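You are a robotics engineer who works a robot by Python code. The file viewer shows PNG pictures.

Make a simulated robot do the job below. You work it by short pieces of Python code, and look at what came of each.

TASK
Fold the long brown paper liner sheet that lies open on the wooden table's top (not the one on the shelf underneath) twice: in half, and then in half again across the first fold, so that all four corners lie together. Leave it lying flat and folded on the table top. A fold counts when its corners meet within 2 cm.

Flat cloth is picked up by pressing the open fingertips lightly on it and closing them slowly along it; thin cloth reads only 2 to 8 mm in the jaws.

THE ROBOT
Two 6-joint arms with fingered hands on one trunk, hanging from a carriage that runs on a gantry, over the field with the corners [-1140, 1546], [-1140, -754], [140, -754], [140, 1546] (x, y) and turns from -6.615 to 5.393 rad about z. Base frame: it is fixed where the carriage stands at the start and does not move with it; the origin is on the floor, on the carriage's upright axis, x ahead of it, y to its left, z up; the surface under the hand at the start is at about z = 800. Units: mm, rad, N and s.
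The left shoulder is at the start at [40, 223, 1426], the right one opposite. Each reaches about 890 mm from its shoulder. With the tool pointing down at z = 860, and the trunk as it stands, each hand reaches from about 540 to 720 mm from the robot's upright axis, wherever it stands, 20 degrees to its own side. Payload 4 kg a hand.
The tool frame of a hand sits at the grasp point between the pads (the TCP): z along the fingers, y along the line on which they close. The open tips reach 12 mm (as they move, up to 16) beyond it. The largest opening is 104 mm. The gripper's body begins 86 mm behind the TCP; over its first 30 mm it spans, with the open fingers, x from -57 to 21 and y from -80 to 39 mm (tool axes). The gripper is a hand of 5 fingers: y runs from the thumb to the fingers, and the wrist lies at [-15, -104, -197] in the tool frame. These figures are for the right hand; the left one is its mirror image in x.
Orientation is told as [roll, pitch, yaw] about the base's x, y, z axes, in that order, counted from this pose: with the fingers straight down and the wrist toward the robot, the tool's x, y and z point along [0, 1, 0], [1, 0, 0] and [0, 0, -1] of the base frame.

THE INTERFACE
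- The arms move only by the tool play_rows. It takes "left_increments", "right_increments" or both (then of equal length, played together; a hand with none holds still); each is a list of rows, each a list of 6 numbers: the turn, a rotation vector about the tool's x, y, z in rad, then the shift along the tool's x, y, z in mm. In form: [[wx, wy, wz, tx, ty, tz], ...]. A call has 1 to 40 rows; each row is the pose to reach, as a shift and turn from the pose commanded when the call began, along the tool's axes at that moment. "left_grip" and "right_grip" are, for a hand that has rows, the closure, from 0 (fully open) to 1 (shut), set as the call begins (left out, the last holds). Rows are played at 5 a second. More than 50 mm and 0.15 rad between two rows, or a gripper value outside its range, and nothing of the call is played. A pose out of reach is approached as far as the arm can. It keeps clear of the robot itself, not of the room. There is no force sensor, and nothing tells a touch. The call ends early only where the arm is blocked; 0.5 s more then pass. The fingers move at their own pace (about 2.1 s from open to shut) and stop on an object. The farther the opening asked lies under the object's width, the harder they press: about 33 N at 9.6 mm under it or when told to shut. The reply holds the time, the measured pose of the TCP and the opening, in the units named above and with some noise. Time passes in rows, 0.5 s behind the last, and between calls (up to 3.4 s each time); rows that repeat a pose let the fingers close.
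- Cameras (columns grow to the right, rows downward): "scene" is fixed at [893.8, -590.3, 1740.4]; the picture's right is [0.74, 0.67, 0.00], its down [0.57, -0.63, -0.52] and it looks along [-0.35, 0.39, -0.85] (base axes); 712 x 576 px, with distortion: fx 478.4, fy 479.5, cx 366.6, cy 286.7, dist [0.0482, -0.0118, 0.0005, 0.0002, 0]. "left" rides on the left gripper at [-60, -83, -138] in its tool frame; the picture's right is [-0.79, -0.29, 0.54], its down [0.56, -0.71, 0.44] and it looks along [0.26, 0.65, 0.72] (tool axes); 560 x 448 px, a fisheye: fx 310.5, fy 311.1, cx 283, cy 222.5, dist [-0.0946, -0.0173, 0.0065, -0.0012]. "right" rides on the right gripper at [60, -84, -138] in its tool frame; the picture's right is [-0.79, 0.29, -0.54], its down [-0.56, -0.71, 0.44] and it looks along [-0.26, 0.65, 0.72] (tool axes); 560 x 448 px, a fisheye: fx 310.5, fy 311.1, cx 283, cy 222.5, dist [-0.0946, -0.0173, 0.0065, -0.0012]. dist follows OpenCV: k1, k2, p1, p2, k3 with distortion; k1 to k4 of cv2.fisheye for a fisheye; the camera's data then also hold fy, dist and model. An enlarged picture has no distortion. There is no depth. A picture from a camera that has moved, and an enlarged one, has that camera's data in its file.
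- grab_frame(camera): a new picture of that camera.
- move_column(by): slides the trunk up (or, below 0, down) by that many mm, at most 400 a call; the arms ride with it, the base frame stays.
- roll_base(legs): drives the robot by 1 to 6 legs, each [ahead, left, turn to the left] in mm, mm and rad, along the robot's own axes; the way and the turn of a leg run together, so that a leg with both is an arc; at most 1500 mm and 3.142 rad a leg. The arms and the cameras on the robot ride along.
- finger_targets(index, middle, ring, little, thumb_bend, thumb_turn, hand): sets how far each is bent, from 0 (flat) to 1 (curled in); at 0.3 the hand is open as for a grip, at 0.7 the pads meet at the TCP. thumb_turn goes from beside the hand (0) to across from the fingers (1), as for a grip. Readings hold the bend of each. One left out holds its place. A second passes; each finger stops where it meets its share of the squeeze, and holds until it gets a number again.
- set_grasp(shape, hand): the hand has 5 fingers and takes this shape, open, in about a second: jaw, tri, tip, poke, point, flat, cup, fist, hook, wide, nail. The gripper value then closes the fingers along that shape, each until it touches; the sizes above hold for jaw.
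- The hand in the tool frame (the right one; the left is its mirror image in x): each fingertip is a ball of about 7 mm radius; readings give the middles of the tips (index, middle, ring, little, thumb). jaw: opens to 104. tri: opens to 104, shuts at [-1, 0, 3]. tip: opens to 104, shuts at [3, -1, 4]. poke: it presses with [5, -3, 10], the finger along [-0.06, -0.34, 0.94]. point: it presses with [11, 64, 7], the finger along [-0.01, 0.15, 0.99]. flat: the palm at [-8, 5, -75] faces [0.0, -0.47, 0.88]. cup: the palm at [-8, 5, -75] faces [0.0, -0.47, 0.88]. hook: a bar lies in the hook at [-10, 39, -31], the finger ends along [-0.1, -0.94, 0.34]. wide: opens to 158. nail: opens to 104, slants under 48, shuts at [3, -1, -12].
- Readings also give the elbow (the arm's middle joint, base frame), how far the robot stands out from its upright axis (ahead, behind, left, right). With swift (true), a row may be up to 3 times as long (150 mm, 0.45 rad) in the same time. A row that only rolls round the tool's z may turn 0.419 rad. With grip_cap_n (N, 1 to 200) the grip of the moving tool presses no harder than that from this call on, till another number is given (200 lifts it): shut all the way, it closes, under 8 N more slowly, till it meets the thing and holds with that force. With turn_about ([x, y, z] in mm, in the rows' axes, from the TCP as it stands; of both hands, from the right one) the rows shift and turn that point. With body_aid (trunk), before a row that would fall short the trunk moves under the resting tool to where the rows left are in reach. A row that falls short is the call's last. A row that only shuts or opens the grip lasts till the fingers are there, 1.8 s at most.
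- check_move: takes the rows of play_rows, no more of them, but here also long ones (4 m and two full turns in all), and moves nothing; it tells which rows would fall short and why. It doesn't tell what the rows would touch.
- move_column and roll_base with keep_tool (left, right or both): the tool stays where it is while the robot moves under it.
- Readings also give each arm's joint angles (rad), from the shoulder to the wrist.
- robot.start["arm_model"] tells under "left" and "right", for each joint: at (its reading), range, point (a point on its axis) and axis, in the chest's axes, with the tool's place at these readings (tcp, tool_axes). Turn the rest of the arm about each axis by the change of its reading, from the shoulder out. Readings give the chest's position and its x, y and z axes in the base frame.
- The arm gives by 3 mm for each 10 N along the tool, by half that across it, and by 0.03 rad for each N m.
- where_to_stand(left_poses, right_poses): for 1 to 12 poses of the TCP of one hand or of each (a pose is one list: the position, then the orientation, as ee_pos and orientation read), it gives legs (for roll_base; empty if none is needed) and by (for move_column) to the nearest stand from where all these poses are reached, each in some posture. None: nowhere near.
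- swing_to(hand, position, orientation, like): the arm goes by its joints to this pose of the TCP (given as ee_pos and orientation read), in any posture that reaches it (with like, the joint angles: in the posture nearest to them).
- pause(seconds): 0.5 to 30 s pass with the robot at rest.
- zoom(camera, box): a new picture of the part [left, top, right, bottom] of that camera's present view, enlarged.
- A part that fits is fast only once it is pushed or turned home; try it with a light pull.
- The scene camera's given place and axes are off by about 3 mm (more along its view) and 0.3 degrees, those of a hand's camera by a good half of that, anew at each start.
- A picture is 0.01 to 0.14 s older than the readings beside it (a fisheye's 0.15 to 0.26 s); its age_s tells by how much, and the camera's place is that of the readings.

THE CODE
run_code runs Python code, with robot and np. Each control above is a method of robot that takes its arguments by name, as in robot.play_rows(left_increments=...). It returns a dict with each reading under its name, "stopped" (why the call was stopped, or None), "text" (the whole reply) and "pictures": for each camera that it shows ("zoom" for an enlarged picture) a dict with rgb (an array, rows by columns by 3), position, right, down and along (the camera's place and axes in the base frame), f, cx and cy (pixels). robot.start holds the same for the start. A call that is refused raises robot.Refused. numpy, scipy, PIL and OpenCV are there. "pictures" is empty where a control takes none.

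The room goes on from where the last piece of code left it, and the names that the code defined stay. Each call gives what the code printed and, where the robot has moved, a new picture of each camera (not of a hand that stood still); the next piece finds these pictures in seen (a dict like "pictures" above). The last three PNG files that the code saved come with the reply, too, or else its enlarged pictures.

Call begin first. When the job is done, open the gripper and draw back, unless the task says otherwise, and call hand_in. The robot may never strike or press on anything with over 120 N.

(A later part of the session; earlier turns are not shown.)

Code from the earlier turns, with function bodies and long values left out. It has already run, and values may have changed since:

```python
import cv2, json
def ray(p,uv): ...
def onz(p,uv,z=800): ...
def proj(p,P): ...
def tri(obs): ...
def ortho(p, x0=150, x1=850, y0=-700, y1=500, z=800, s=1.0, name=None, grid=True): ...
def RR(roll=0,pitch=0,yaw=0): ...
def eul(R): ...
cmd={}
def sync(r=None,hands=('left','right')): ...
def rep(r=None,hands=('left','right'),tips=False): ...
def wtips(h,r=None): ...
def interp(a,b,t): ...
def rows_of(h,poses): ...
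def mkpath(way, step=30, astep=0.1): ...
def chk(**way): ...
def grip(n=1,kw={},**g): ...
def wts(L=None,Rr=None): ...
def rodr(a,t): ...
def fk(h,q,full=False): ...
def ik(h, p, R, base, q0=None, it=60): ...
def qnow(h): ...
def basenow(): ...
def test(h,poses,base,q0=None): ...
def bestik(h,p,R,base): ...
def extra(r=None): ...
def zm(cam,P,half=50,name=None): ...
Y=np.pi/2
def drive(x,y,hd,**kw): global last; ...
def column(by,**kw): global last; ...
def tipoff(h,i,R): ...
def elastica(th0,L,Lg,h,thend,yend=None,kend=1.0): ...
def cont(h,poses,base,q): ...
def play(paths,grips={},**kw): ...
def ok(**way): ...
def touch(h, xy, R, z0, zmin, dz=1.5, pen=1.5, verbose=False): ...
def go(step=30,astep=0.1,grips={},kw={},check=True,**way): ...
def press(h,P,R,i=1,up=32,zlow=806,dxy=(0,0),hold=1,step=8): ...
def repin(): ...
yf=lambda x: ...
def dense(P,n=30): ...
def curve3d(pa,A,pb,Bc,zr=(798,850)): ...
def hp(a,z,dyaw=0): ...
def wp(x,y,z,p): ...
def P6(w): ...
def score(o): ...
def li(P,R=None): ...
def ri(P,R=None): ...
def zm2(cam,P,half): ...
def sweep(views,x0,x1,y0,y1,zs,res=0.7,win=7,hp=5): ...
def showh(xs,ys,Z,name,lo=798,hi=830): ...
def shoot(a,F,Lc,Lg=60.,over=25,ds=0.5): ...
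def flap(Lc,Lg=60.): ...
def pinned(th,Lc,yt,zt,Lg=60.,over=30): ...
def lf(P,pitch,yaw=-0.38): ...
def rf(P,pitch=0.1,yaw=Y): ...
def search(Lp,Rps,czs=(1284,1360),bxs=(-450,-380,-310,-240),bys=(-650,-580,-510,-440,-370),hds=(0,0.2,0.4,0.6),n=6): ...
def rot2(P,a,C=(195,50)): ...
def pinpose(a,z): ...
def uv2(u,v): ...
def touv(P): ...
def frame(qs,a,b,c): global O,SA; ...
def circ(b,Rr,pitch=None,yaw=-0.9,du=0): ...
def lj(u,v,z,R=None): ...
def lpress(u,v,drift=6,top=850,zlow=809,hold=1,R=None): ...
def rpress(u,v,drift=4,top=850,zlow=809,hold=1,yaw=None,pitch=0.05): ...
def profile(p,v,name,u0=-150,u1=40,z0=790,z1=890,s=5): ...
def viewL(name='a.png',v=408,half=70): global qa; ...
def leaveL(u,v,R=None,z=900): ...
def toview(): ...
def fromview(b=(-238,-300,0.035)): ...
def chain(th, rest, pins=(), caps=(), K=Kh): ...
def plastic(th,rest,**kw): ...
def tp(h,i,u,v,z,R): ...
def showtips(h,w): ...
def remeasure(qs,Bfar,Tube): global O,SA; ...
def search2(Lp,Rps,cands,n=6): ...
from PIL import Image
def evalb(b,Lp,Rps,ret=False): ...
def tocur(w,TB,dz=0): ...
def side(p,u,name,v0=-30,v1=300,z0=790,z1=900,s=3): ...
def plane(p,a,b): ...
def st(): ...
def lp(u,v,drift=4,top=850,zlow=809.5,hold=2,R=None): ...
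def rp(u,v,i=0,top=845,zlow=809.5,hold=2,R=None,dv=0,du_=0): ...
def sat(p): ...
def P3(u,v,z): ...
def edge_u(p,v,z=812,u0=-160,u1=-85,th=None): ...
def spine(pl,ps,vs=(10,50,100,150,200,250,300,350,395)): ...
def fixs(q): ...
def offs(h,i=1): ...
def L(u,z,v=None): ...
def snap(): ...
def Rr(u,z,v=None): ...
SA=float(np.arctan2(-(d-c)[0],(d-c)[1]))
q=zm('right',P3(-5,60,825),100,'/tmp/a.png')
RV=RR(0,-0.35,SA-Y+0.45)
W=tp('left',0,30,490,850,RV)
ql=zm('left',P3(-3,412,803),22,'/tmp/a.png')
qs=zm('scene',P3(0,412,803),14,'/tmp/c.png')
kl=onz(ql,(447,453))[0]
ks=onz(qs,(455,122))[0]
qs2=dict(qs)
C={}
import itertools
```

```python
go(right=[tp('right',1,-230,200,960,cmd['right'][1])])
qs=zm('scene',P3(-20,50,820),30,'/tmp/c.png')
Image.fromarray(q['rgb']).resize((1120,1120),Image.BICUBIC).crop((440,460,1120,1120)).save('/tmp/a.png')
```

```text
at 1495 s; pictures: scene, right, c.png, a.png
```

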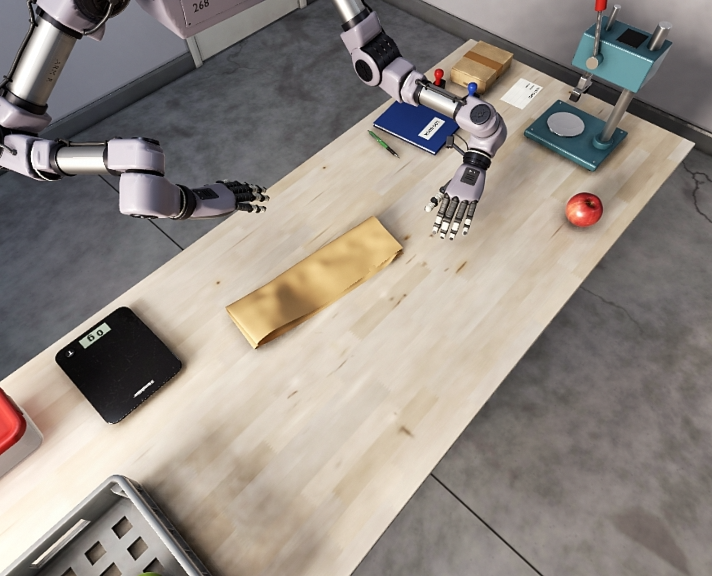

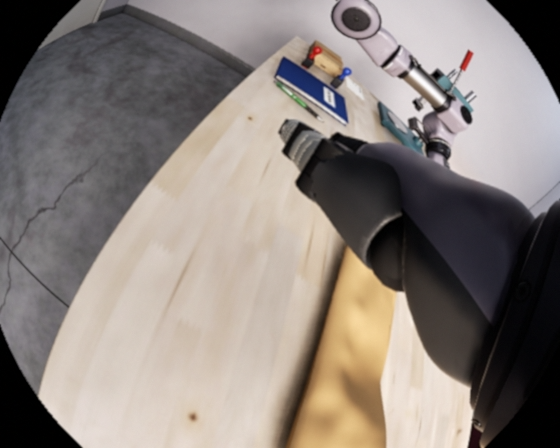

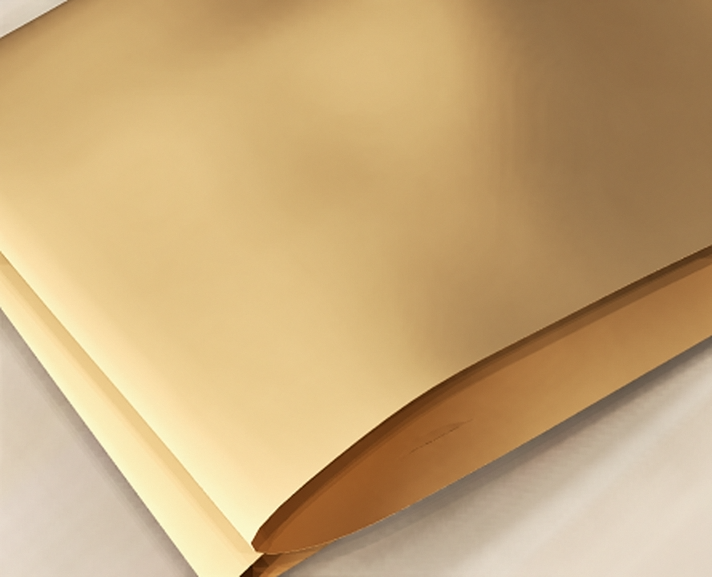

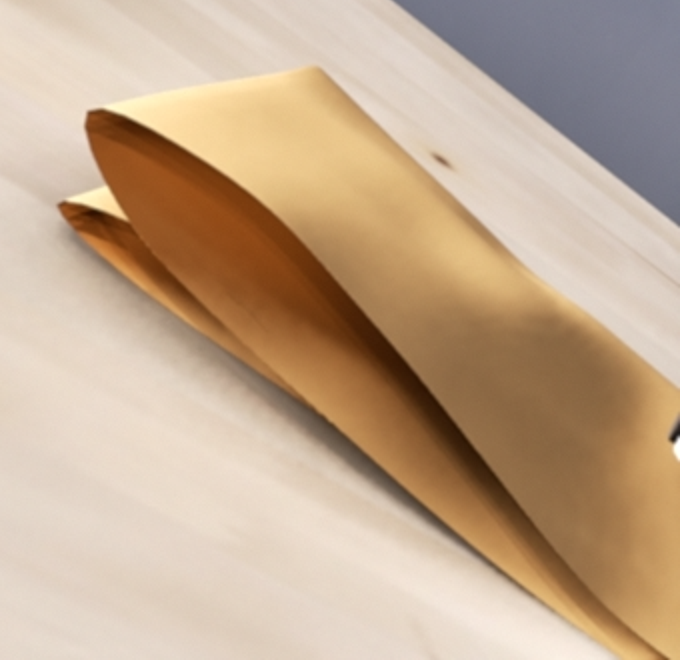

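```python
cv_=lambda x,y:((x+440)/2,(y+460)/2)
# align on the knot and on the lower nose
qs0=zm('scene',P3(-60,40,810),60)
kr=onz(q,cv_(441,160))[0]; print('knot r',kr)
qs2=dict(qs); qs2['position']=np.array(qs['position'])+np.array([-7,2,0])
X,e=tri([(q,cv_(86,120)),(qs2,(252,545))]); print('upper nose',touv(X),X[2],e)
S=np.array([(252,545),(262,523),(300,487),(350,443),(400,408),(450,378),(500,352),(550,326),(600,300),(650,274),(711,246)],float)
Sf=np.array([np.interp(np.linspace(0,10,300),np.arange(11),S[:,k]) for k in (0,1)]).T
for a in ((105,111),(150,131),(200,160),(250,194),(300,240),(350,297),(400,355),(450,418)):
    best=min((tri([(q,cv_(*a)),(qs2,b)]) for b in Sf),key=lambda r:r[1][0]); print(a,touv(best[0]).round(1),best[0][2].round(1),round(best[1][0],2))
print('lower B edge on table',touv(onz(q,[cv_(170,312),cv_(250,370),cv_(300,398)],800.3)))
```

```text
knot r [ 238.8 -385.7  800. ]
upper nose [12.7  5.8] 836.3420604964516 [2.0959616162164756, 2.095961616216551]
(105, 111) [12.7  7. ] 839.4 0.07
(150, 131) [ 9.7 15. ] 840.5 0.06
(200, 160) [ 8.2 25.9] 841.5 0.05
(250, 194) [ 7.5 37.7] 842.1 0.03
(300, 240) [ 6.6 50.7] 840.0 0.04
(350, 297) [ 5.9 65.4] 835.5 0.04
(400, 355) [ 5.  81.2] 830.5 0.06
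(450, 418) [ 3.5 98.6] 823.7 0.06
lower B edge on table [[ 4.9 28. ]
 [ 5.1 50.6]
 [ 2.3 63.5]]
at 1495 s; pictures: 2052_zoom.png
```

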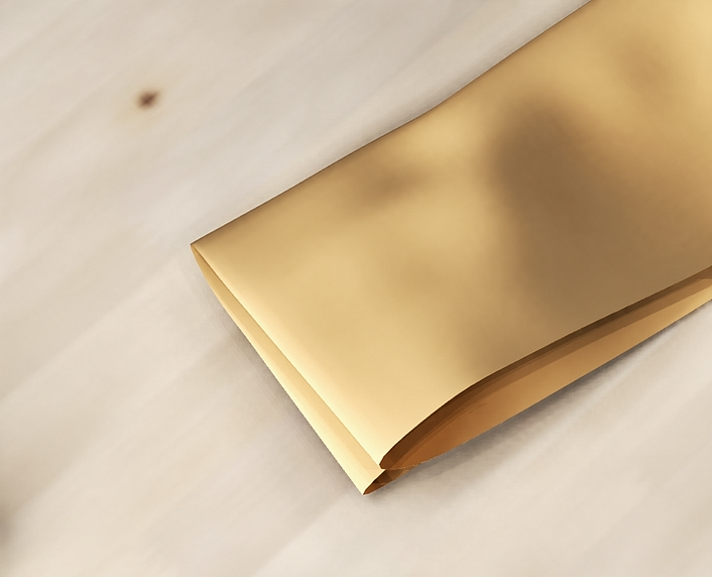

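```python
go(left=[tp('left',0,0,490,950,RV),tp('left',0,-150,560,980,RV)])
last=robot.finger_targets(index=0.3,middle=0.29,ring=0.31,little=0.2,hand='right'); sync(hands=('right',))
drive(-150,-290,-0.168)
RE=RR(0,-0.3,SA+Y)
showtips('right',tp('right',1,-20,17,811,RE))
W=[tp('right',1,-30,-40,920,RE),tp('right',1,-20,17,811,RE),tp('right',1,-55,17,811,RE)]
print(ok(right=W)); o=evalb((*last['robot x, y, heading'],last['chest position'][2]),[cmd['left']],W); print(o['right'])
RE2=RR(0,-0.3,SA+Y-0.35)
go(right=[tp('right',1,20,-70,930,RE2),tp('right',1,30,-70,860,RE2)])
qr=zm('right',P3(-55,0,815),75,'/tmp/a.png'); print(touv(qr['position']),qr['position'][2])
profile(qr,2,'/tmp/b.png',u0=-150,u1=40,z0=790,z1=860,s=5)
```

```text
base [-146.3, -293.5, -0.164] [-147.6, -290.5, 1319.8] None
right [[-40.2, 12.9, 810.9], [-20.0, 17.0, 811.0], [1.6, 12.4, 813.6], [25.2, 9.9, 836.4], [-69.8, -3.4, 857.0]]
every row is in reach
(np.float64(-0.021945421372499503), 0.23646129476233924, 0.0009460074866494558, array([ 0.5, -0. ,  1.1,  0.9, -1.6, -1.6]), array([  44., -543., 1031.]))
[ -96.6 -215.5] 953.9
at 1504 s; pictures: scene, right, left, a.png, b.png
```

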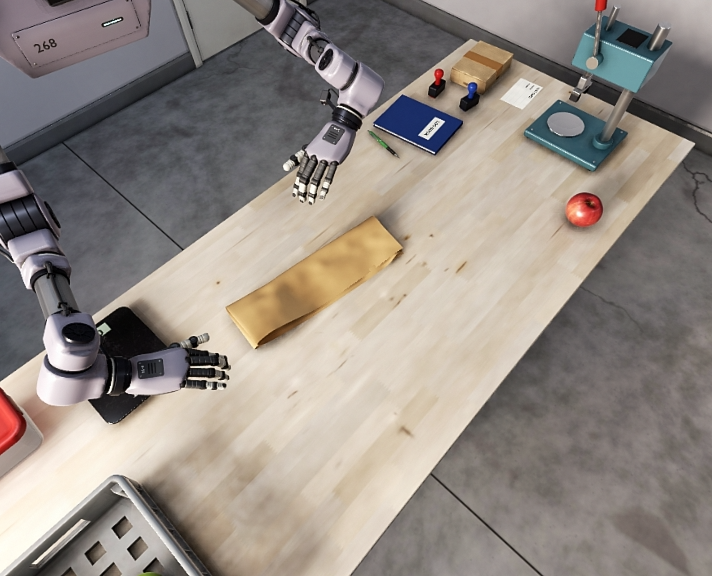

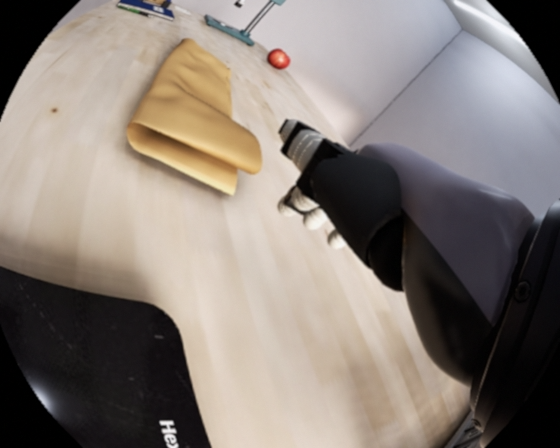

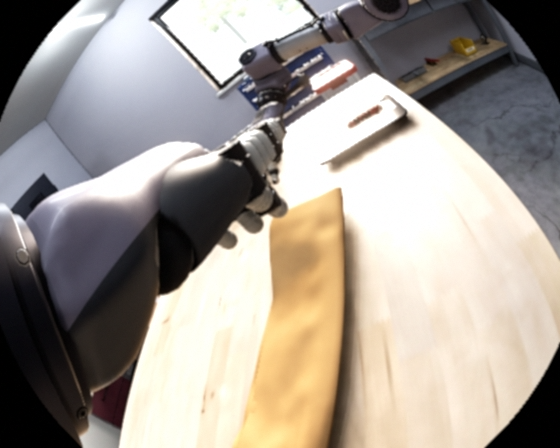

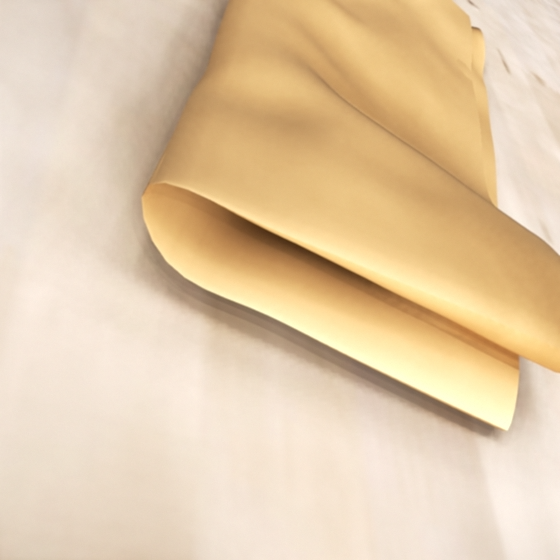

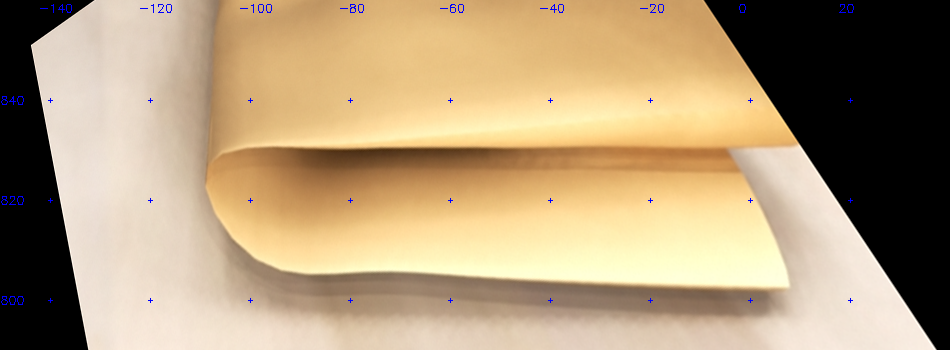

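```python
VP=tp('right',1,30,-70,860,RE2)
def Re(u,v,z): return tp('right',1,u,v,z,RE)
go(right=[Re(-10,-20,880),Re(-16,24,862)])
go(right=[Re(-16,23,845),Re(-16,21,825),Re(-16,20,815),Re(-16,20,811.5),Re(-16,20,809.5),Re(-16,20,809.4)],step=5); st()
qs=zm('scene',P3(-60,205,820),105,'/tmp/c.png')
qr=zm('right',P3(-55,0,815),85,'/tmp/a.png')
```

```text
left [[-161.4, 241.4, 980.0], [-140.8, 245.8, 980.3], [-122.2, 254.5, 980.8], [-99.8, 268.1, 1004.9], [-195.6, 249.0, 1026.3]]
right [[-34.7, 15.6, 810.1], [-14.5, 19.6, 810.1], [7.1, 14.9, 812.6], [30.8, 12.3, 835.4], [-64.2, -0.5, 856.4]]
at 1510 s; pictures: scene, right, c.png, a.png
```

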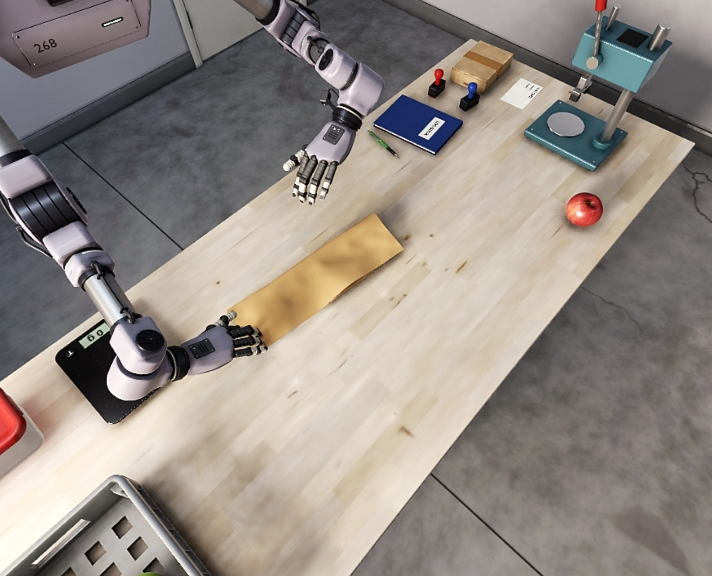

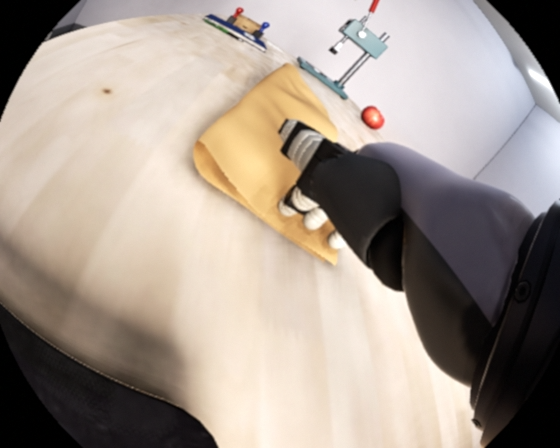

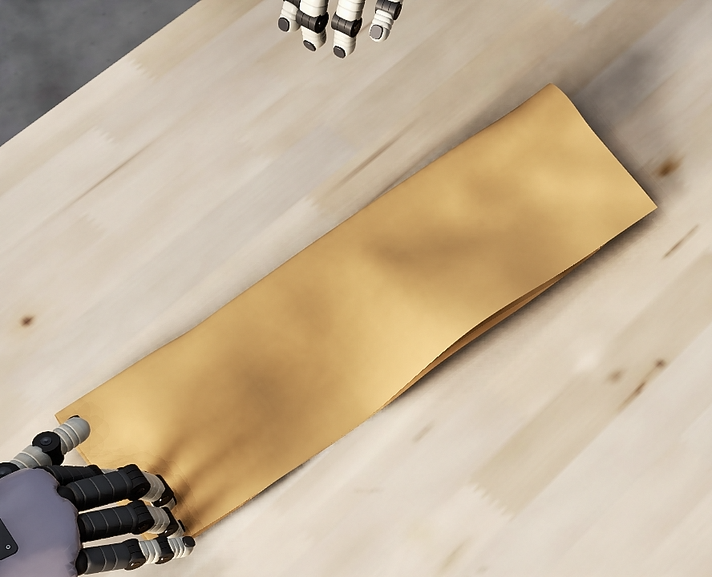

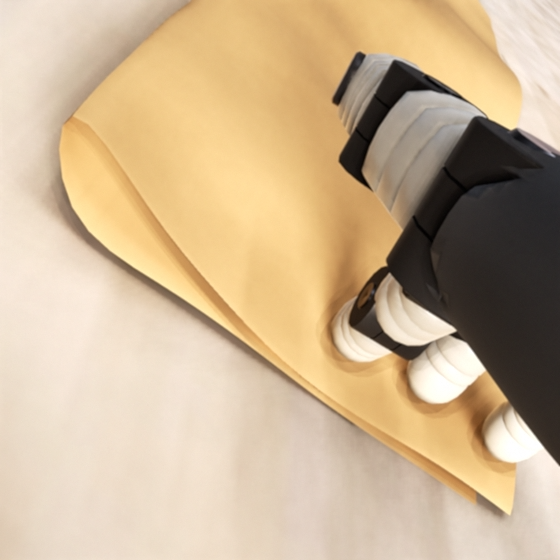

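```python
go(right=[Re(-16,20,813),Re(-16,20,818),Re(-16,21,830),Re(-16,23,850),Re(-16,20,870)],step=3)
go(right=[tp('right',1,20,-70,890,RE2),VP])
qr=zm('right',P3(-45,0,815),85,'/tmp/a.png')
profile(qr,2,'/tmp/b.png',u0=-150,u1=40,z0=790,z1=860,s=5)
qs=zm('scene',P3(-60,205,820),105,'/tmp/c.png')
```

```text
at 1516 s; pictures: scene, right, a.png, b.png, c.png
```

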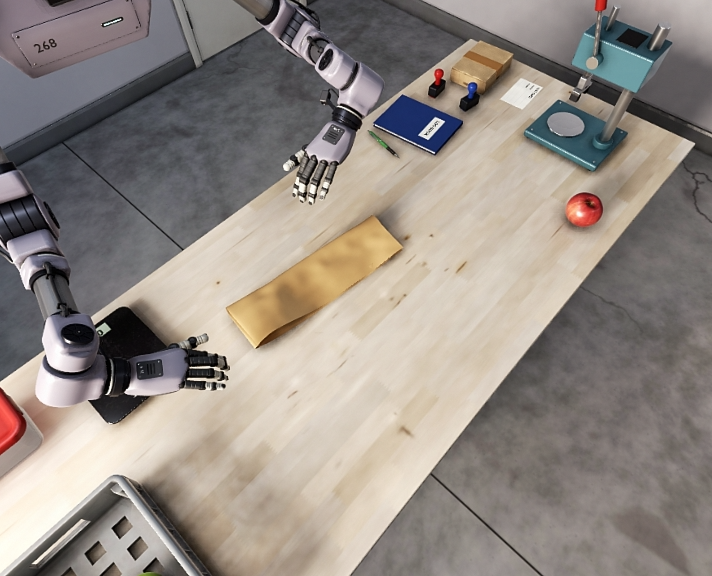

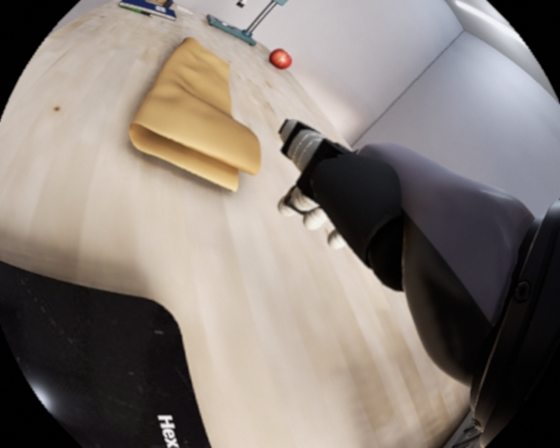

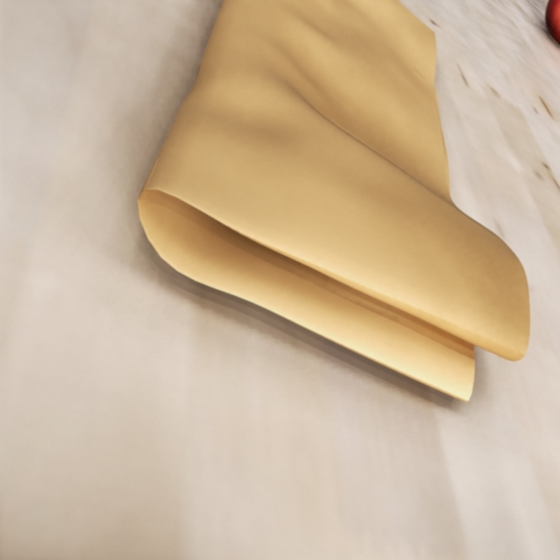

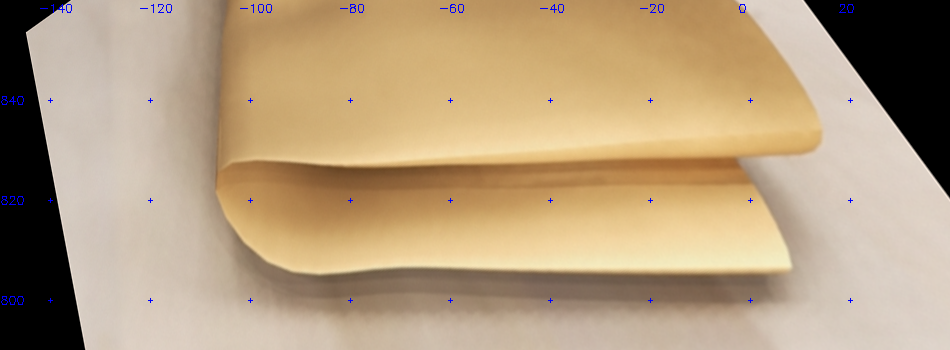

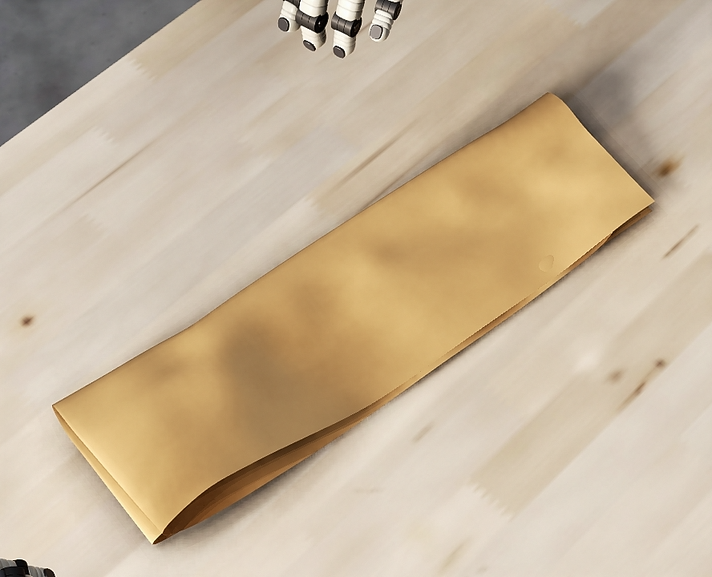

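```python
qs=zm('scene',P3(-10,50,820),30,'/tmp/c.png')
qr=zm('right',P3(5,30,830),35,'/tmp/a.png')
```

```text
at 1516 s; pictures: c.png, a.png
```

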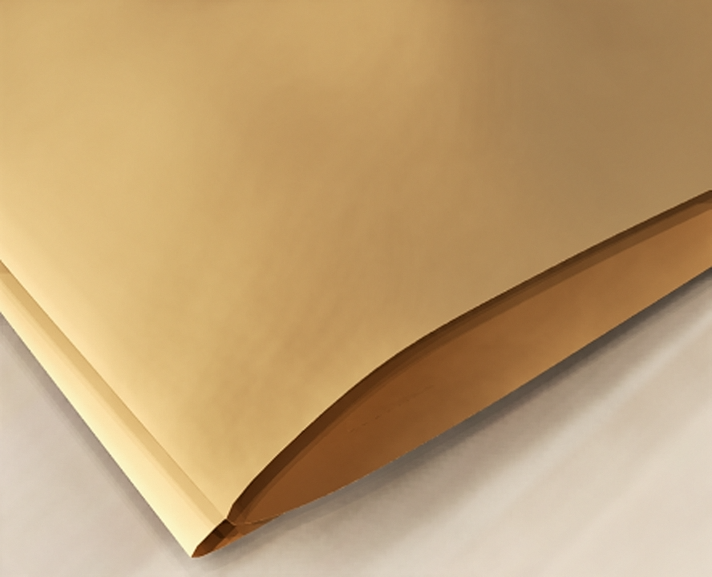

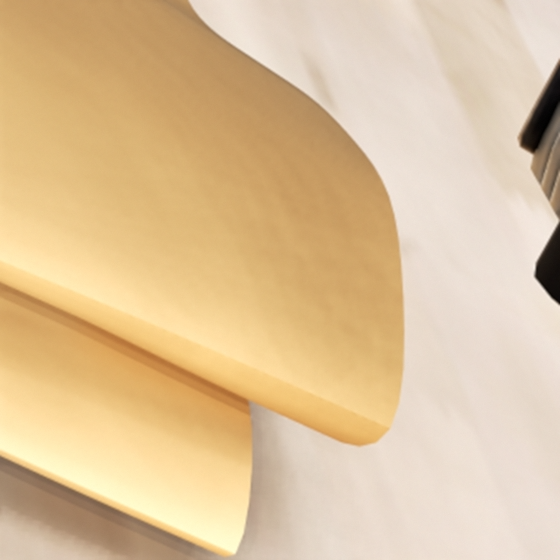

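```python
pr=robot.grab_frame(camera='right')['pictures']['right']
qk=zm('right',np.array([237,-384,800.]),25)
g=qk['rgb'].astype(float).sum(2); g=cv2.GaussianBlur(g,(0,0),4); y,x=np.unravel_index(np.argmin(g[120:440,120:440]),(320,320)); kr=onz(qk,(x+120,y+120))[0]
qk2=zm('scene',np.array([243,-384,800.]),12)
g=cv2.GaussianBlur(qk2['rgb'].astype(float).sum(2),(0,0),4); y,x=np.unravel_index(np.argmin(g[150:420,200:500]),(270,300)); ks=onz(qk2,(x+200,y+150))[0]
print(kr,ks,kr-ks)
qs2=dict(qs); qs2['position']=np.array(qs['position'])+(kr-ks)
for n,a,b in (('low nose',(236,554),(192,557)),('up nose',(387,431),(226,518))):
    X,e=tri([(qr,a),(qs2,b)]); print(n,touv(X).round(1),X[2].round(1),np.round(e,1))
S=np.array([(226,518),(234,498),(270,457),(310,417),(360,377),(400,350),(450,321),(500,294),(550,267),(600,241),(711,190)],float)
Sf=np.array([np.interp(np.linspace(0,10,300),np.arange(11),S[:,k]) for k in (0,1)]).T
for a in ((400,380),(404,320),(401,250),(390,195),(365,150),(320,103)):
    best=min((tri([(qr,a),(qs2,b)]) for b in Sf),key=lambda r:r[1][0]); print(a,touv(best[0]).round(1),best[0][2].round(1),round(best[1][0],2))
```

```text
[ 240.9 -387.1  800. ] [ 243.9 -385.4  800. ] [-2.9 -1.7  0. ]
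low nose [ 7.2 -1.5] 808.8 [0.3 0.3]
up nose [16.3  5.1] 831.7 [0.2 0.2]
(400, 380) [15.6 10.4] 836.5 0.05
(404, 320) [14.9 19.2] 840.1 0.02
(401, 250) [14.1 31.8] 843.0 0.0
(390, 195) [13.6 45.2] 843.4 0.02
(365, 150) [13.4 62.1] 840.3 0.02
(320, 103) [12.2 85.6] 833.6 0.01
at 1516 s; pictures: 2087_zoom.png, 2089_zoom.png
```

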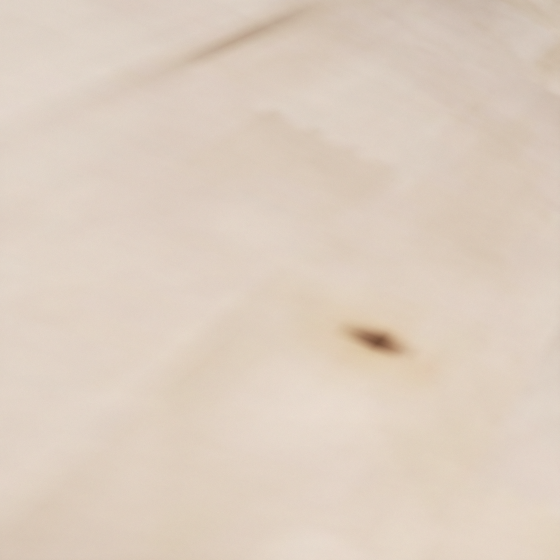

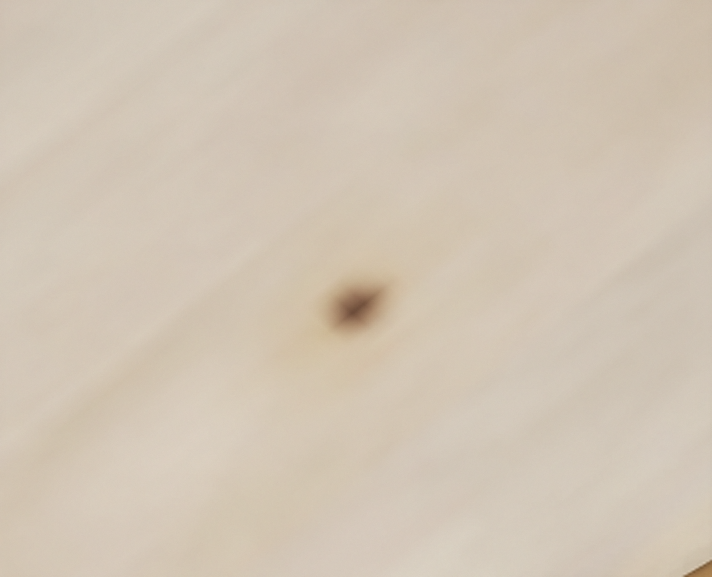

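```python
import scipy.sparse as sp, scipy.sparse.linalg as spl, time
class Sheet:
    def __init__(s,diag=0,wg=2.4e-4,d=1.2,ks=4.0):
        s.NI,s.NJ=41,13; s.a,s.b=20.5,20.6; s.wg=wg; s.d=d; s.ks=ks
        I,J=np.meshgrid(np.arange(41),np.arange(13),indexing='ij'); s.I=I.ravel(); s.J=J.ravel()
        idx=lambda i,j:i*13+j; s.idx=idx
        F=[]
        for i in range(40):
            for j in range(12):
                dd=diag if diag<2 else (i+j)%2
                A,B,C,D=idx(i,j),idx(i+1,j),idx(i+1,j+1),idx(i,j+1)
                F+=[(A,B,C),(A,C,D)] if dd==0 else [(A,B,D),(B,C,D)]
        s.F=np.array(F); M=np.c_[s.I*s.a,s.J*s.b]
        he={}
        for f in s.F:
            for k in range(3): he[(f[k],f[(k+1)%3])]=f[(k+2)%3]
        E=sorted({tuple(sorted(e)) for e in he}); s.E=np.array(E); s.L=np.linalg.norm(M[s.E[:,0]]-M[s.E[:,1]],axis=1)
        s.H=np.array([(p,q,he[(p,q)],he[(q,p)]) for p,q in E if (p,q) in he and (q,p) in he])
        hl=np.linalg.norm(M[s.H[:,0]]-M[s.H[:,1]],axis=1); s.kb=hl**2/(s.a*s.b)
        s.th0=np.zeros(len(s.H))
        v=np.abs(s.I-20)*s.a; u=-(6-np.abs(s.J-6))*s.b
        sT=np.sign(s.I-20); sU=np.sign(s.J-6)
        z=1.5*d+sU*(d-0.5*d*sT)+0.2
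        u=u+(s.J==6)*sT*1.0
        s.X=np.c_[u,v,z].astype(float)
        s.m=np.where((s.I==0)|(s.I==40),.5,1)*np.where((s.J==0)|(s.J==12),.5,1)
        s.sg=np.sign(s.ang(s.X)[0])
        hi=s.I[s.H[:,:2]]; hj=s.J[s.H[:,:2]]
        s.rowj=np.where(hj[:,0]==hj[:,1],hj[:,0],-1); s.rowi=np.where(hi[:,0]==hi[:,1],hi[:,0],-1)
        s.hv=np.abs(hi.mean(1)-20)*s.a; s.hT=hi.mean(1)>20; s.hU=hj.mean(1)>6; s.hu=-(6-np.abs(hj.mean(1)-6))*s.b
        s.s2={T:np.sign(s.sg[(s.rowj==6)&(s.hT==T)].sum()) for T in (False,True)}
        s.s1=np.sign(s.sg[(s.rowi==20)].sum())
        # contact candidates
        fi=s.I[s.F].mean(1); fj=s.J[s.F].mean(1); cv,cf,cs=[],[],[]
        n0=s.normals(s.X)
        # side of B that faces T (B lower: +z)
        sB=np.sign(n0[(fi<20)&(fj<6)][:,2].mean())
        for p in range(len(s.I)):
            i,j=s.I[p],s.J[p]
            if i!=20:
                c=np.where((np.abs(fi-(40-i))<1.8)&(np.abs(fj-j)<1.8)&((fi-20)*(i-20)<0))[0]; cv+=[p]*len(c); cf+=list(c); cs+=[sB]*len(c)
            if i>=20 and j!=6:
                c=np.where((np.abs(fi-i)<1.8)&(np.abs(fj-(12-j))<1.8)&((fj-6)*(j-6)<0)&(fi>20))[0]; cv+=[p]*len(c); cf+=list(c); cs+=[-sB]*len(c)
        s.cv,s.cf,s.cs=np.array(cv),np.array(cf),np.array(cs); s.pins={}
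    def normals(s,X):
        n=np.cross(X[s.F[:,1]]-X[s.F[:,0]],X[s.F[:,2]]-X[s.F[:,0]]); return n/np.linalg.norm(n,axis=1)[:,None]
    def ang(s,X):
        x0,x1,x2,x3=(X[s.H[:,k]] for k in range(4)); e=x1-x0; el=np.linalg.norm(e,axis=1)[:,None]; eh=e/el
        n1=np.cross(e,x2-x0); n2=np.cross(x3-x0,e); a1=np.linalg.norm(n1,axis=1)[:,None]; a2=np.linalg.norm(n2,axis=1)[:,None]; n1=n1/a1; n2=n2/a2
        th=np.arctan2((np.cross(n1,n2)*eh).sum(1),(n1*n2).sum(1))
        g2=-n1*el/a1; g3=-n2*el/a2
        t2=((x2-x0)*eh).sum(1)[:,None]/el; t3=((x3-x0)*eh).sum(1)[:,None]/el
        return th,np.stack([-(1-t2)*g2-(1-t3)*g3,-t2*g2-t3*g3,g2,g3],1)
    def rows(s,ids,G,w):
        n,k=ids.shape; r=np.repeat(np.arange(n),k*3); c=(ids[:,:,None]*3+np.arange(3)).ravel()
        return sp.csr_matrix(((G*np.reshape(w,(-1,1,1))).ravel(),(r,c)),shape=(n,len(s.X)*3))
    def step(s,lam,cap=2.0,yl=None):
        X=s.X; Js=[];rs=[]
        e=X[s.E[:,1]]-X[s.E[:,0]]; l=np.linalg.norm(e,axis=1); eh=e/l[:,None]; w=np.sqrt(s.ks)*np.ones(len(l))
        Js.append(s.rows(s.E,np.stack([-eh,eh],1),w)); rs.append(w*(l-s.L))
        th,G=s.ang(X); dth=(th-s.th0+np.pi)%(2*np.pi)-np.pi
        if yl is not None:
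            ex=dth-np.clip(dth,-yl,yl); s.th0=s.th0+ex; dth=dth-ex
        w=np.sqrt(s.kb); Js.append(s.rows(s.H,G,w)); rs.append(w*dth)
        kc=0.15
        k=np.where(X[:,2]<0.2)[0]
        if len(k): Js.append(s.rows(k[:,None],np.tile([0,0,1.],(len(k),1,1)),np.full(len(k),kc))); rs.append(kc*(X[k,2]-0.2))
        N=s.normals(X)[s.cf]*s.cs[:,None]; Fv=s.F[s.cf]; A=X[Fv[:,0]]; e1=X[Fv[:,1]]-A; e2=X[Fv[:,2]]-A; p=X[s.cv]-A
        h=(p*N).sum(1); d11=(e1*e1).sum(1); d12=(e1*e2).sum(1); d22=(e2*e2).sum(1); p1=(p*e1).sum(1); p2=(p*e2).sum(1); den=d11*d22-d12**2
        b1=(d22*p1-d12*p2)/den; b2=(d11*p2-d12*p1)/den; b0=1-b1-b2
        k=np.where((h<s.d)&(h>-6)&(np.minimum(np.minimum(b0,b1),b2)>-0.12))[0]
        if len(k):
            Js.append(s.rows(np.c_[s.cv[k],Fv[k]],np.stack([N[k],-b0[k,None]*N[k],-b1[k,None]*N[k],-b2[k,None]*N[k]],1),np.full(len(k),kc*0.5))); rs.append(kc*0.5*(h[k]-s.d))
        for p_,tg in s.pins.items():
            for a in range(3):
                if tg[a] is not None:
                    g=np.zeros((1,1,3)); g[0,0,a]=1; Js.append(s.rows(np.array([[p_]]),g,np.array([0.5]))); rs.append(np.array([0.5*(X[p_,a]-tg[a])]))
        Jm=sp.vstack(Js).tocsr(); r=np.concatenate(rs); g=Jm.T@r; g[2::3]+=s.wg*s.m
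        Hm=(Jm.T@Jm+lam*sp.eye(len(g))).tocsc()
        dx=-spl.spsolve(Hm,g).reshape(-1,3); mx=np.abs(dx).max(); s.X=X+dx*min(1,cap/mx); return mx
    def relax(s,n=150,lam=2e-3,cap=1.0,yl=None):
        for k in range(n): mx=s.step(lam,cap,yl)
        return mx
    def setf(s,f1=120,f2=118,b1=lambda v:0*v,b1T=None):
        s.th0[:]=0; r=np.radians
        s.th0[s.rowi==20]=s.s1*r(f1)
        for T in (False,True):
            s.th0[(s.rowj==6)&(s.hT==T)]=s.s2[T]*r(f2)
            k=(s.rowj==5)&(s.hT==T); s.th0[k]=s.s2[T]*r((b1T if T and b1T else b1)(s.hv[k]))
    def info(s):
        X=s.X.reshape(41,13,3)
        print('max %.1f'%X[...,2].max(),'Bup edge',X[20:8:-1,12,2].round(0),'Tup',X[20:30,12,2].round(0),'Tlow',X[20:28,0,2].round(0))
        print('  corners',[ (X[i,j]-X[0,0]).round(0).tolist() for i,j in ((40,0),(40,12),(0,12))],'apex z',X[20::-2,6,2].round(0))
S0=Sheet(); X=S0.X.copy()
th,G=S0.ang(X+np.random.RandomState(0).randn(*X.shape)); Xr=X+np.random.RandomState(0).randn(*X.shape); dX=np.random.randn(*X.shape)*1e-6
print(np.abs((S0.ang(Xr+dX)[0]-th)-(G*dX[S0.H]).sum((1,2))).max())
S0.setf(b1=lambda v:np.interp(v,[0,300,350,410],[20,15,50,50]))
t0=time.time(); print(S0.relax(150),time.time()-t0); S0.info()
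```

```text
5.413774159514858e-14
0.21503496782486492 13.21389126777649
max 51.9 Bup edge [52. 50. 47. 43. 40. 36. 34. 31. 30. 29. 29. 30.] Tup [52. 38. 29. 24. 20. 16. 12.  9.  8.  9.] Tlow [-0. 16. 22. 20. 16. 13.  9.  7.]
  corners [[38.0, -10.0, 1.0], [40.0, -12.0, 28.0], [4.0, -2.0, 32.0]] apex z [ 8.  8.  9. 10. 12. 13. 12. 13. 13. 13. 14.]
at 1516 s; pictures: none, as the robot has not moved
```

```python
def mk(diag,b1,wg=2.4e-4,**kw):
    S=Sheet(diag,wg=wg); S.setf(b1=b1,**kw)
    S.pins={S.idx(0,2):(-41.2,None,None),S.idx(18,2):(-41.2,41,None),S.idx(40,2):(-41.2+8,None,None)}
    return S
def solve(S,n=(60,200)):
    S.relax(n[0],2e-3,1.0); return S.relax(n[1],2e-4,0.7)
t0=time.time()
S1=mk(0,lambda v:np.interp(v,[0,300,350,410],[20,15,50,50])); print(solve(S1),time.time()-t0); S1.info()
print(S1.relax(100,2e-4,0.5)); S1.info()
```

```text
2.99063375515208e-14 20.85738253593445
max 31.7 Bup edge [30. 32. 29. 25. 22. 19. 16. 14. 12. 10.  8.  6.] Tup [30. 20. 16. 13. 11.  9.  7.  6.  5.  4.] Tlow [ 3. 12. 13. 11.  9.  7.  5.  4.]
  corners [[9.0, -2.0, 1.0], [10.0, -3.0, 3.0], [2.0, -1.0, 4.0]] apex z [ 5.  5.  4.  4.  4.  5.  6.  7.  8. 10. 11.]
3.004927672843738e-14
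max 31.7 Bup edge [30. 32. 29. 25. 22. 19. 16. 14. 12. 10.  8.  6.] Tup [30. 20. 16. 13. 11.  9.  7.  6.  5.  4.] Tlow [ 3. 12. 13. 11.  9.  7.  5.  4.]
  corners [[9.0, -2.0, 1.0], [10.0, -3.0, 3.0], [2.0, -1.0, 4.0]] apex z [ 5.  5.  4.  4.  4.  5.  6.  7.  8. 10. 11.]
at 1516 s; pictures: none, as the robot has not moved
```

```python
import os,copy
print(os.cpu_count())
b_1=lambda v:np.interp(v,[0,300,350,410],[20,15,50,50])
t0=time.time()
for wg,f1,f2 in ((1.0e-4,120,118),(0.5e-4,120,118),(1.0e-4,105,105)):
    S=copy.deepcopy(S1); S.wg=wg; S.setf(f1=f1,f2=f2,b1=b_1); print(wg,f1,f2,S.relax(130,5e-5,1.0),time.time()-t0); S.info()
```

```text
2
0.0001 120 118 9.829786117029741 6.9253106117248535
max 107.3 Bup edge [86. 86. 85. 84. 83. 82. 81. 80. 80. 81. 82. 83.] Tup [86. 74. 66. 64. 65. 68. 72. 75. 78. 81.] Tlow [ 3. 18. 29. 37. 41. 44. 45. 47.]
  corners [[-4.0, -17.0, 89.0], [4.0, -14.0, 95.0], [-26.0, -1.0, 74.0]] apex z [4. 4. 5. 6. 7. 7. 7. 7. 7. 7. 7.]
5e-05 120 118 8.19372581452144 14.057996273040771
max 109.9 Bup edge [88. 89. 88. 87. 86. 85. 85. 84. 84. 84. 85. 86.] Tup [88. 77. 70. 67. 68. 71. 75. 78. 82. 85.] Tlow [ 4. 19. 30. 37. 42. 45. 47. 49.]
  corners [[-4.0, -17.0, 89.0], [4.0, -14.0, 95.0], [-27.0, -1.0, 73.0]] apex z [4. 4. 5. 5. 6. 7. 7. 7. 7. 7. 7.]
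0.0001 105 105 9.619088834787464 20.801865339279175
max 100.4 Bup edge [100. 100.  99.  97.  95.  93.  91.  89.  88.  86.  85.  85.] Tup [100.  89.  82.  79.  79.  81.  83.  85.  86.  88.] Tlow [ 3. 18. 27. 31. 33. 33. 34. 35.]
  corners [[-2.0, -16.0, 84.0], [10.0, -13.0, 92.0], [-22.0, -1.0, 74.0]] apex z [7. 7. 7. 7. 7. 7. 7. 8. 8. 8. 8.]
at 1516 s; pictures: none, as the robot has not moved
```

```python
t0=time.time()
RES={}
for wg,f1,f2 in ((2.4e-4,105,100),(1.8e-4,115,105),(2.4e-4,100,85)):
    S=copy.deepcopy(S1); S.wg=wg; S.setf(f1=f1,f2=f2,b1=b_1); print(wg,f1,f2,S.relax(200,2e-4,0.6),time.time()-t0); S.info(); RES[(wg,f1,f2)]=S
```

```text
0.00024 105 100 0.9578339865696385 10.517796754837036
max 101.1 Bup edge [ 92.  99. 101. 100.  99.  97.  95.  93.  91.  89.  87.  86.] Tup [92. 83. 78. 76. 76. 76. 76. 76. 76. 76.] Tlow [ 7. 17. 17. 15. 11.  9.  6.  5.]
  corners [[8.0, -2.0, 1.0], [-2.0, -3.0, 75.0], [-11.0, -2.0, 75.0]] apex z [13. 13. 13. 13. 13. 13. 13. 13. 13. 13. 14.]
0.00018 115 105 4.720716090393929 20.940430879592896
max 82.0 Bup edge [81. 82. 81. 78. 76. 74. 73. 71. 70. 68. 68. 67.] Tup [81. 69. 61. 57. 57. 57. 59. 61. 63. 65.] Tlow [ 0. 14. 20. 21. 20. 19. 18. 18.]
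  corners [[1.0, -13.0, 65.0], [18.0, -11.0, 71.0], [-13.0, -0.0, 60.0]] apex z [9. 9. 9. 9. 8. 8. 8. 8. 9. 9. 8.]
0.00024 100 85 1.6158986974905636 31.47133207321167
max 112.9 Bup edge [105. 111. 113. 112. 110. 108. 105. 103. 101.  99.  97.  95.] Tup [105.  95.  90.  88.  87.  87.  86.  86.  86.  85.] Tlow [ 7. 17. 17. 14. 10.  7.  5.  3.]
  corners [[8.0, -2.0, 1.0], [-3.0, -3.0, 82.0], [-13.0, -1.0, 82.0]] apex z [19. 18. 18. 17. 17. 17. 16. 16. 16. 15. 15.]
at 1516 s; pictures: none, as the robot has not moved
```

```python
t0=time.time()
S=copy.deepcopy(RES[(2.4e-4,105,100)]); S.setf(f1=118,f2=118,b1=b_1)
for k in range(3):
    print(S.relax(200,2e-4,0.5),time.time()-t0); S.info()
SA1=S
```

```text
0.0010572650160702057 10.857242822647095
max 84.2 Bup edge [77. 82. 84. 84. 82. 81. 79. 78. 76. 75. 73. 72.] Tup [77. 69. 64. 63. 63. 64. 65. 66. 67. 68.] Tlow [ 6. 15. 17. 15. 12. 10.  8.  6.]
  corners [[8.0, -2.0, 3.0], [-1.0, -4.0, 64.0], [-8.0, -2.0, 64.0]] apex z [ 8.  8.  9.  9. 10. 10. 10. 11. 11. 12. 12.]
1.8926213688045474e-06 21.556049823760986
max 84.2 Bup edge [77. 82. 84. 84. 82. 81. 79. 78. 76. 75. 73. 72.] Tup [77. 69. 64. 63. 63. 64. 65. 66. 67. 68.] Tlow [ 6. 15. 17. 15. 12. 10.  8.  6.]
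  corners [[8.0, -2.0, 3.0], [-1.0, -4.0, 64.0], [-8.0, -2.0, 64.0]] apex z [ 8.  8.  9.  9. 10. 10. 10. 11. 11. 12. 12.]
3.3865481823463936e-09 32.22428560256958
max 84.2 Bup edge [77. 82. 84. 84. 82. 81. 79. 78. 76. 75. 73. 72.] Tup [77. 69. 64. 63. 63. 64. 65. 66. 67. 68.] Tlow [ 6. 15. 17. 15. 12. 10.  8.  6.]
  corners [[8.0, -2.0, 3.0], [-1.0, -4.0, 64.0], [-8.0, -2.0, 64.0]] apex z [ 8.  8.  9.  9. 10. 10. 10. 11. 11. 12. 12.]
at 1516 s; pictures: none, as the robot has not moved
```

```python
t0=time.time()
b_2=lambda v:np.interp(v,[0,60,100,130,180,250,300,410],[60,62,72,60,30,30,55,65])
S=copy.deepcopy(SA1); S.setf(f1=118,f2=118,b1=b_2); print(S.relax(260,2e-4,0.5),time.time()-t0); S.info(); SA2=S
S=copy.deepcopy(SA2); S.setf(f1=118,f2=118,b1=lambda v:np.maximum(b_2(v),62)); print(S.relax(200,2e-4,0.5),time.time()-t0); S.info(); SA3=S
```

```text
0.0007895198293185401 24.544567823410034
max 39.5 Bup edge [31. 37. 40. 39. 37. 36. 34. 32. 30. 29. 28. 26.] Tup [31. 21. 17. 15. 14. 13. 13. 13. 13. 13.] Tlow [ 6. 15. 16. 14. 11.  9.  7.  5.]
  corners [[8.0, -2.0, 2.0], [15.0, -2.0, 18.0], [9.0, -0.0, 22.0]] apex z [20. 20. 20. 19. 20. 19. 19. 19. 18. 18. 17.]
5.029987953241735e-06 41.55613708496094
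max 32.4 Bup edge [26. 32. 32. 31. 28. 26. 24. 22. 20. 19. 17. 16.] Tup [26. 17. 13. 10.  9.  8.  7.  6.  5.  4.] Tlow [ 5. 14. 13. 10.  8.  6.  4.  3.]
  corners [[8.0, -2.0, 1.0], [16.0, -2.0, 3.0], [12.0, -1.0, 11.0]] apex z [21. 20. 20. 20. 19. 19. 19. 19. 19. 19. 19.]
at 1516 s; pictures: none, as the robot has not moved
```

```python
t0=time.time()
def setf2(S,b1,f1u=100):
    S.setf(f1=118,f2=118,b1=b1); S.th0[(S.rowi==20)&S.hU]=S.s1*np.radians(f1u)
S=copy.deepcopy(SA3); setf2(S,lambda v:np.interp(v,[0,60,100,160,250,410],[55,57,70,75,62,62])); print(S.relax(170,2e-4,0.5),time.time()-t0); S.info(); SB1=S
S=copy.deepcopy(SB1); setf2(S,lambda v:np.interp(v,[0,60,100,160,250,410],[80,80,75,75,62,62])); print(S.relax(170,2e-4,0.5),time.time()-t0); S.info(); SB2=S
S=copy.deepcopy(SB1); S.th0[(S.rowi==19)&S.hU&(S.hu>-65)]=S.s1*np.radians(35); print(S.relax(170,2e-4,0.5),time.time()-t0); S.info()
```

```text
4.623722942628428e-06 14.834284782409668
max 39.3 Bup edge [29. 37. 39. 38. 35. 32. 29. 27. 25. 24. 22. 21.] Tup [29. 18. 13. 10.  9.  7.  6.  6.  5.  4.] Tlow [ 5. 14. 12. 10.  8.  7.  5.  4.]
  corners [[8.0, -2.0, 1.0], [17.0, -2.0, 3.0], [13.0, -1.0, 15.0]] apex z [21. 20. 20. 20. 19. 19. 19. 19. 19. 19. 19.]
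6.045343833613507e-08 29.64186954498291
max 35.6 Bup edge [26. 34. 36. 33. 30. 27. 25. 22. 21. 19. 18. 16.] Tup [26. 15. 10.  7.  5.  4.  3.  2.  1.  1.] Tlow [ 5. 13. 10.  7.  5.  4.  3.  2.]
  corners [[8.0, -2.0, 1.0], [16.0, -1.0, 2.0], [12.0, 0.0, 12.0]] apex z [21. 21. 20. 20. 20. 20. 19. 19. 19. 19. 19.]
1.7038060441551174e-06 45.25463271141052
max 42.1 Bup edge [31. 42. 39. 36. 33. 30. 28. 26. 25. 23. 22. 21.] Tup [31. 19. 13. 10.  8.  6.  5.  4.  3.  3.] Tlow [ 5. 14. 12.  9.  7.  6.  5.  4.]
  corners [[8.0, -2.0, 1.0], [16.0, -2.0, 3.0], [13.0, -1.0, 15.0]] apex z [21. 20. 20. 19. 19. 19. 19. 19. 19. 19. 19.]
at 1516 s; pictures: none, as the robot has not moved
```

```python
go(right=[tp('right',1,-20,-70,930,RE2),tp('right',1,-130,-20,970,RE)])
drive(-65,-30,-0.047)
W=tp('left',0,30,490,850,RV)
go(left=[tp('left',0,0,490,930,RV),W])
ql=zm('left',P3(-50,412,812),75)
profile(ql,418,'/tmp/b.png',u0=-150,u1=40,z0=790,z1=860,s=5)
ql=zm('left',P3(-3,416,803),22,'/tmp/a.png')
qs=zm('scene',P3(0,416,803),14,'/tmp/c.png')
```

```text
base [-67.0, -24.9, -0.049] [-64.5, -25.7, 1320.6] None
at 1523 s; pictures: scene, right, left, b.png, a.png, c.png
```

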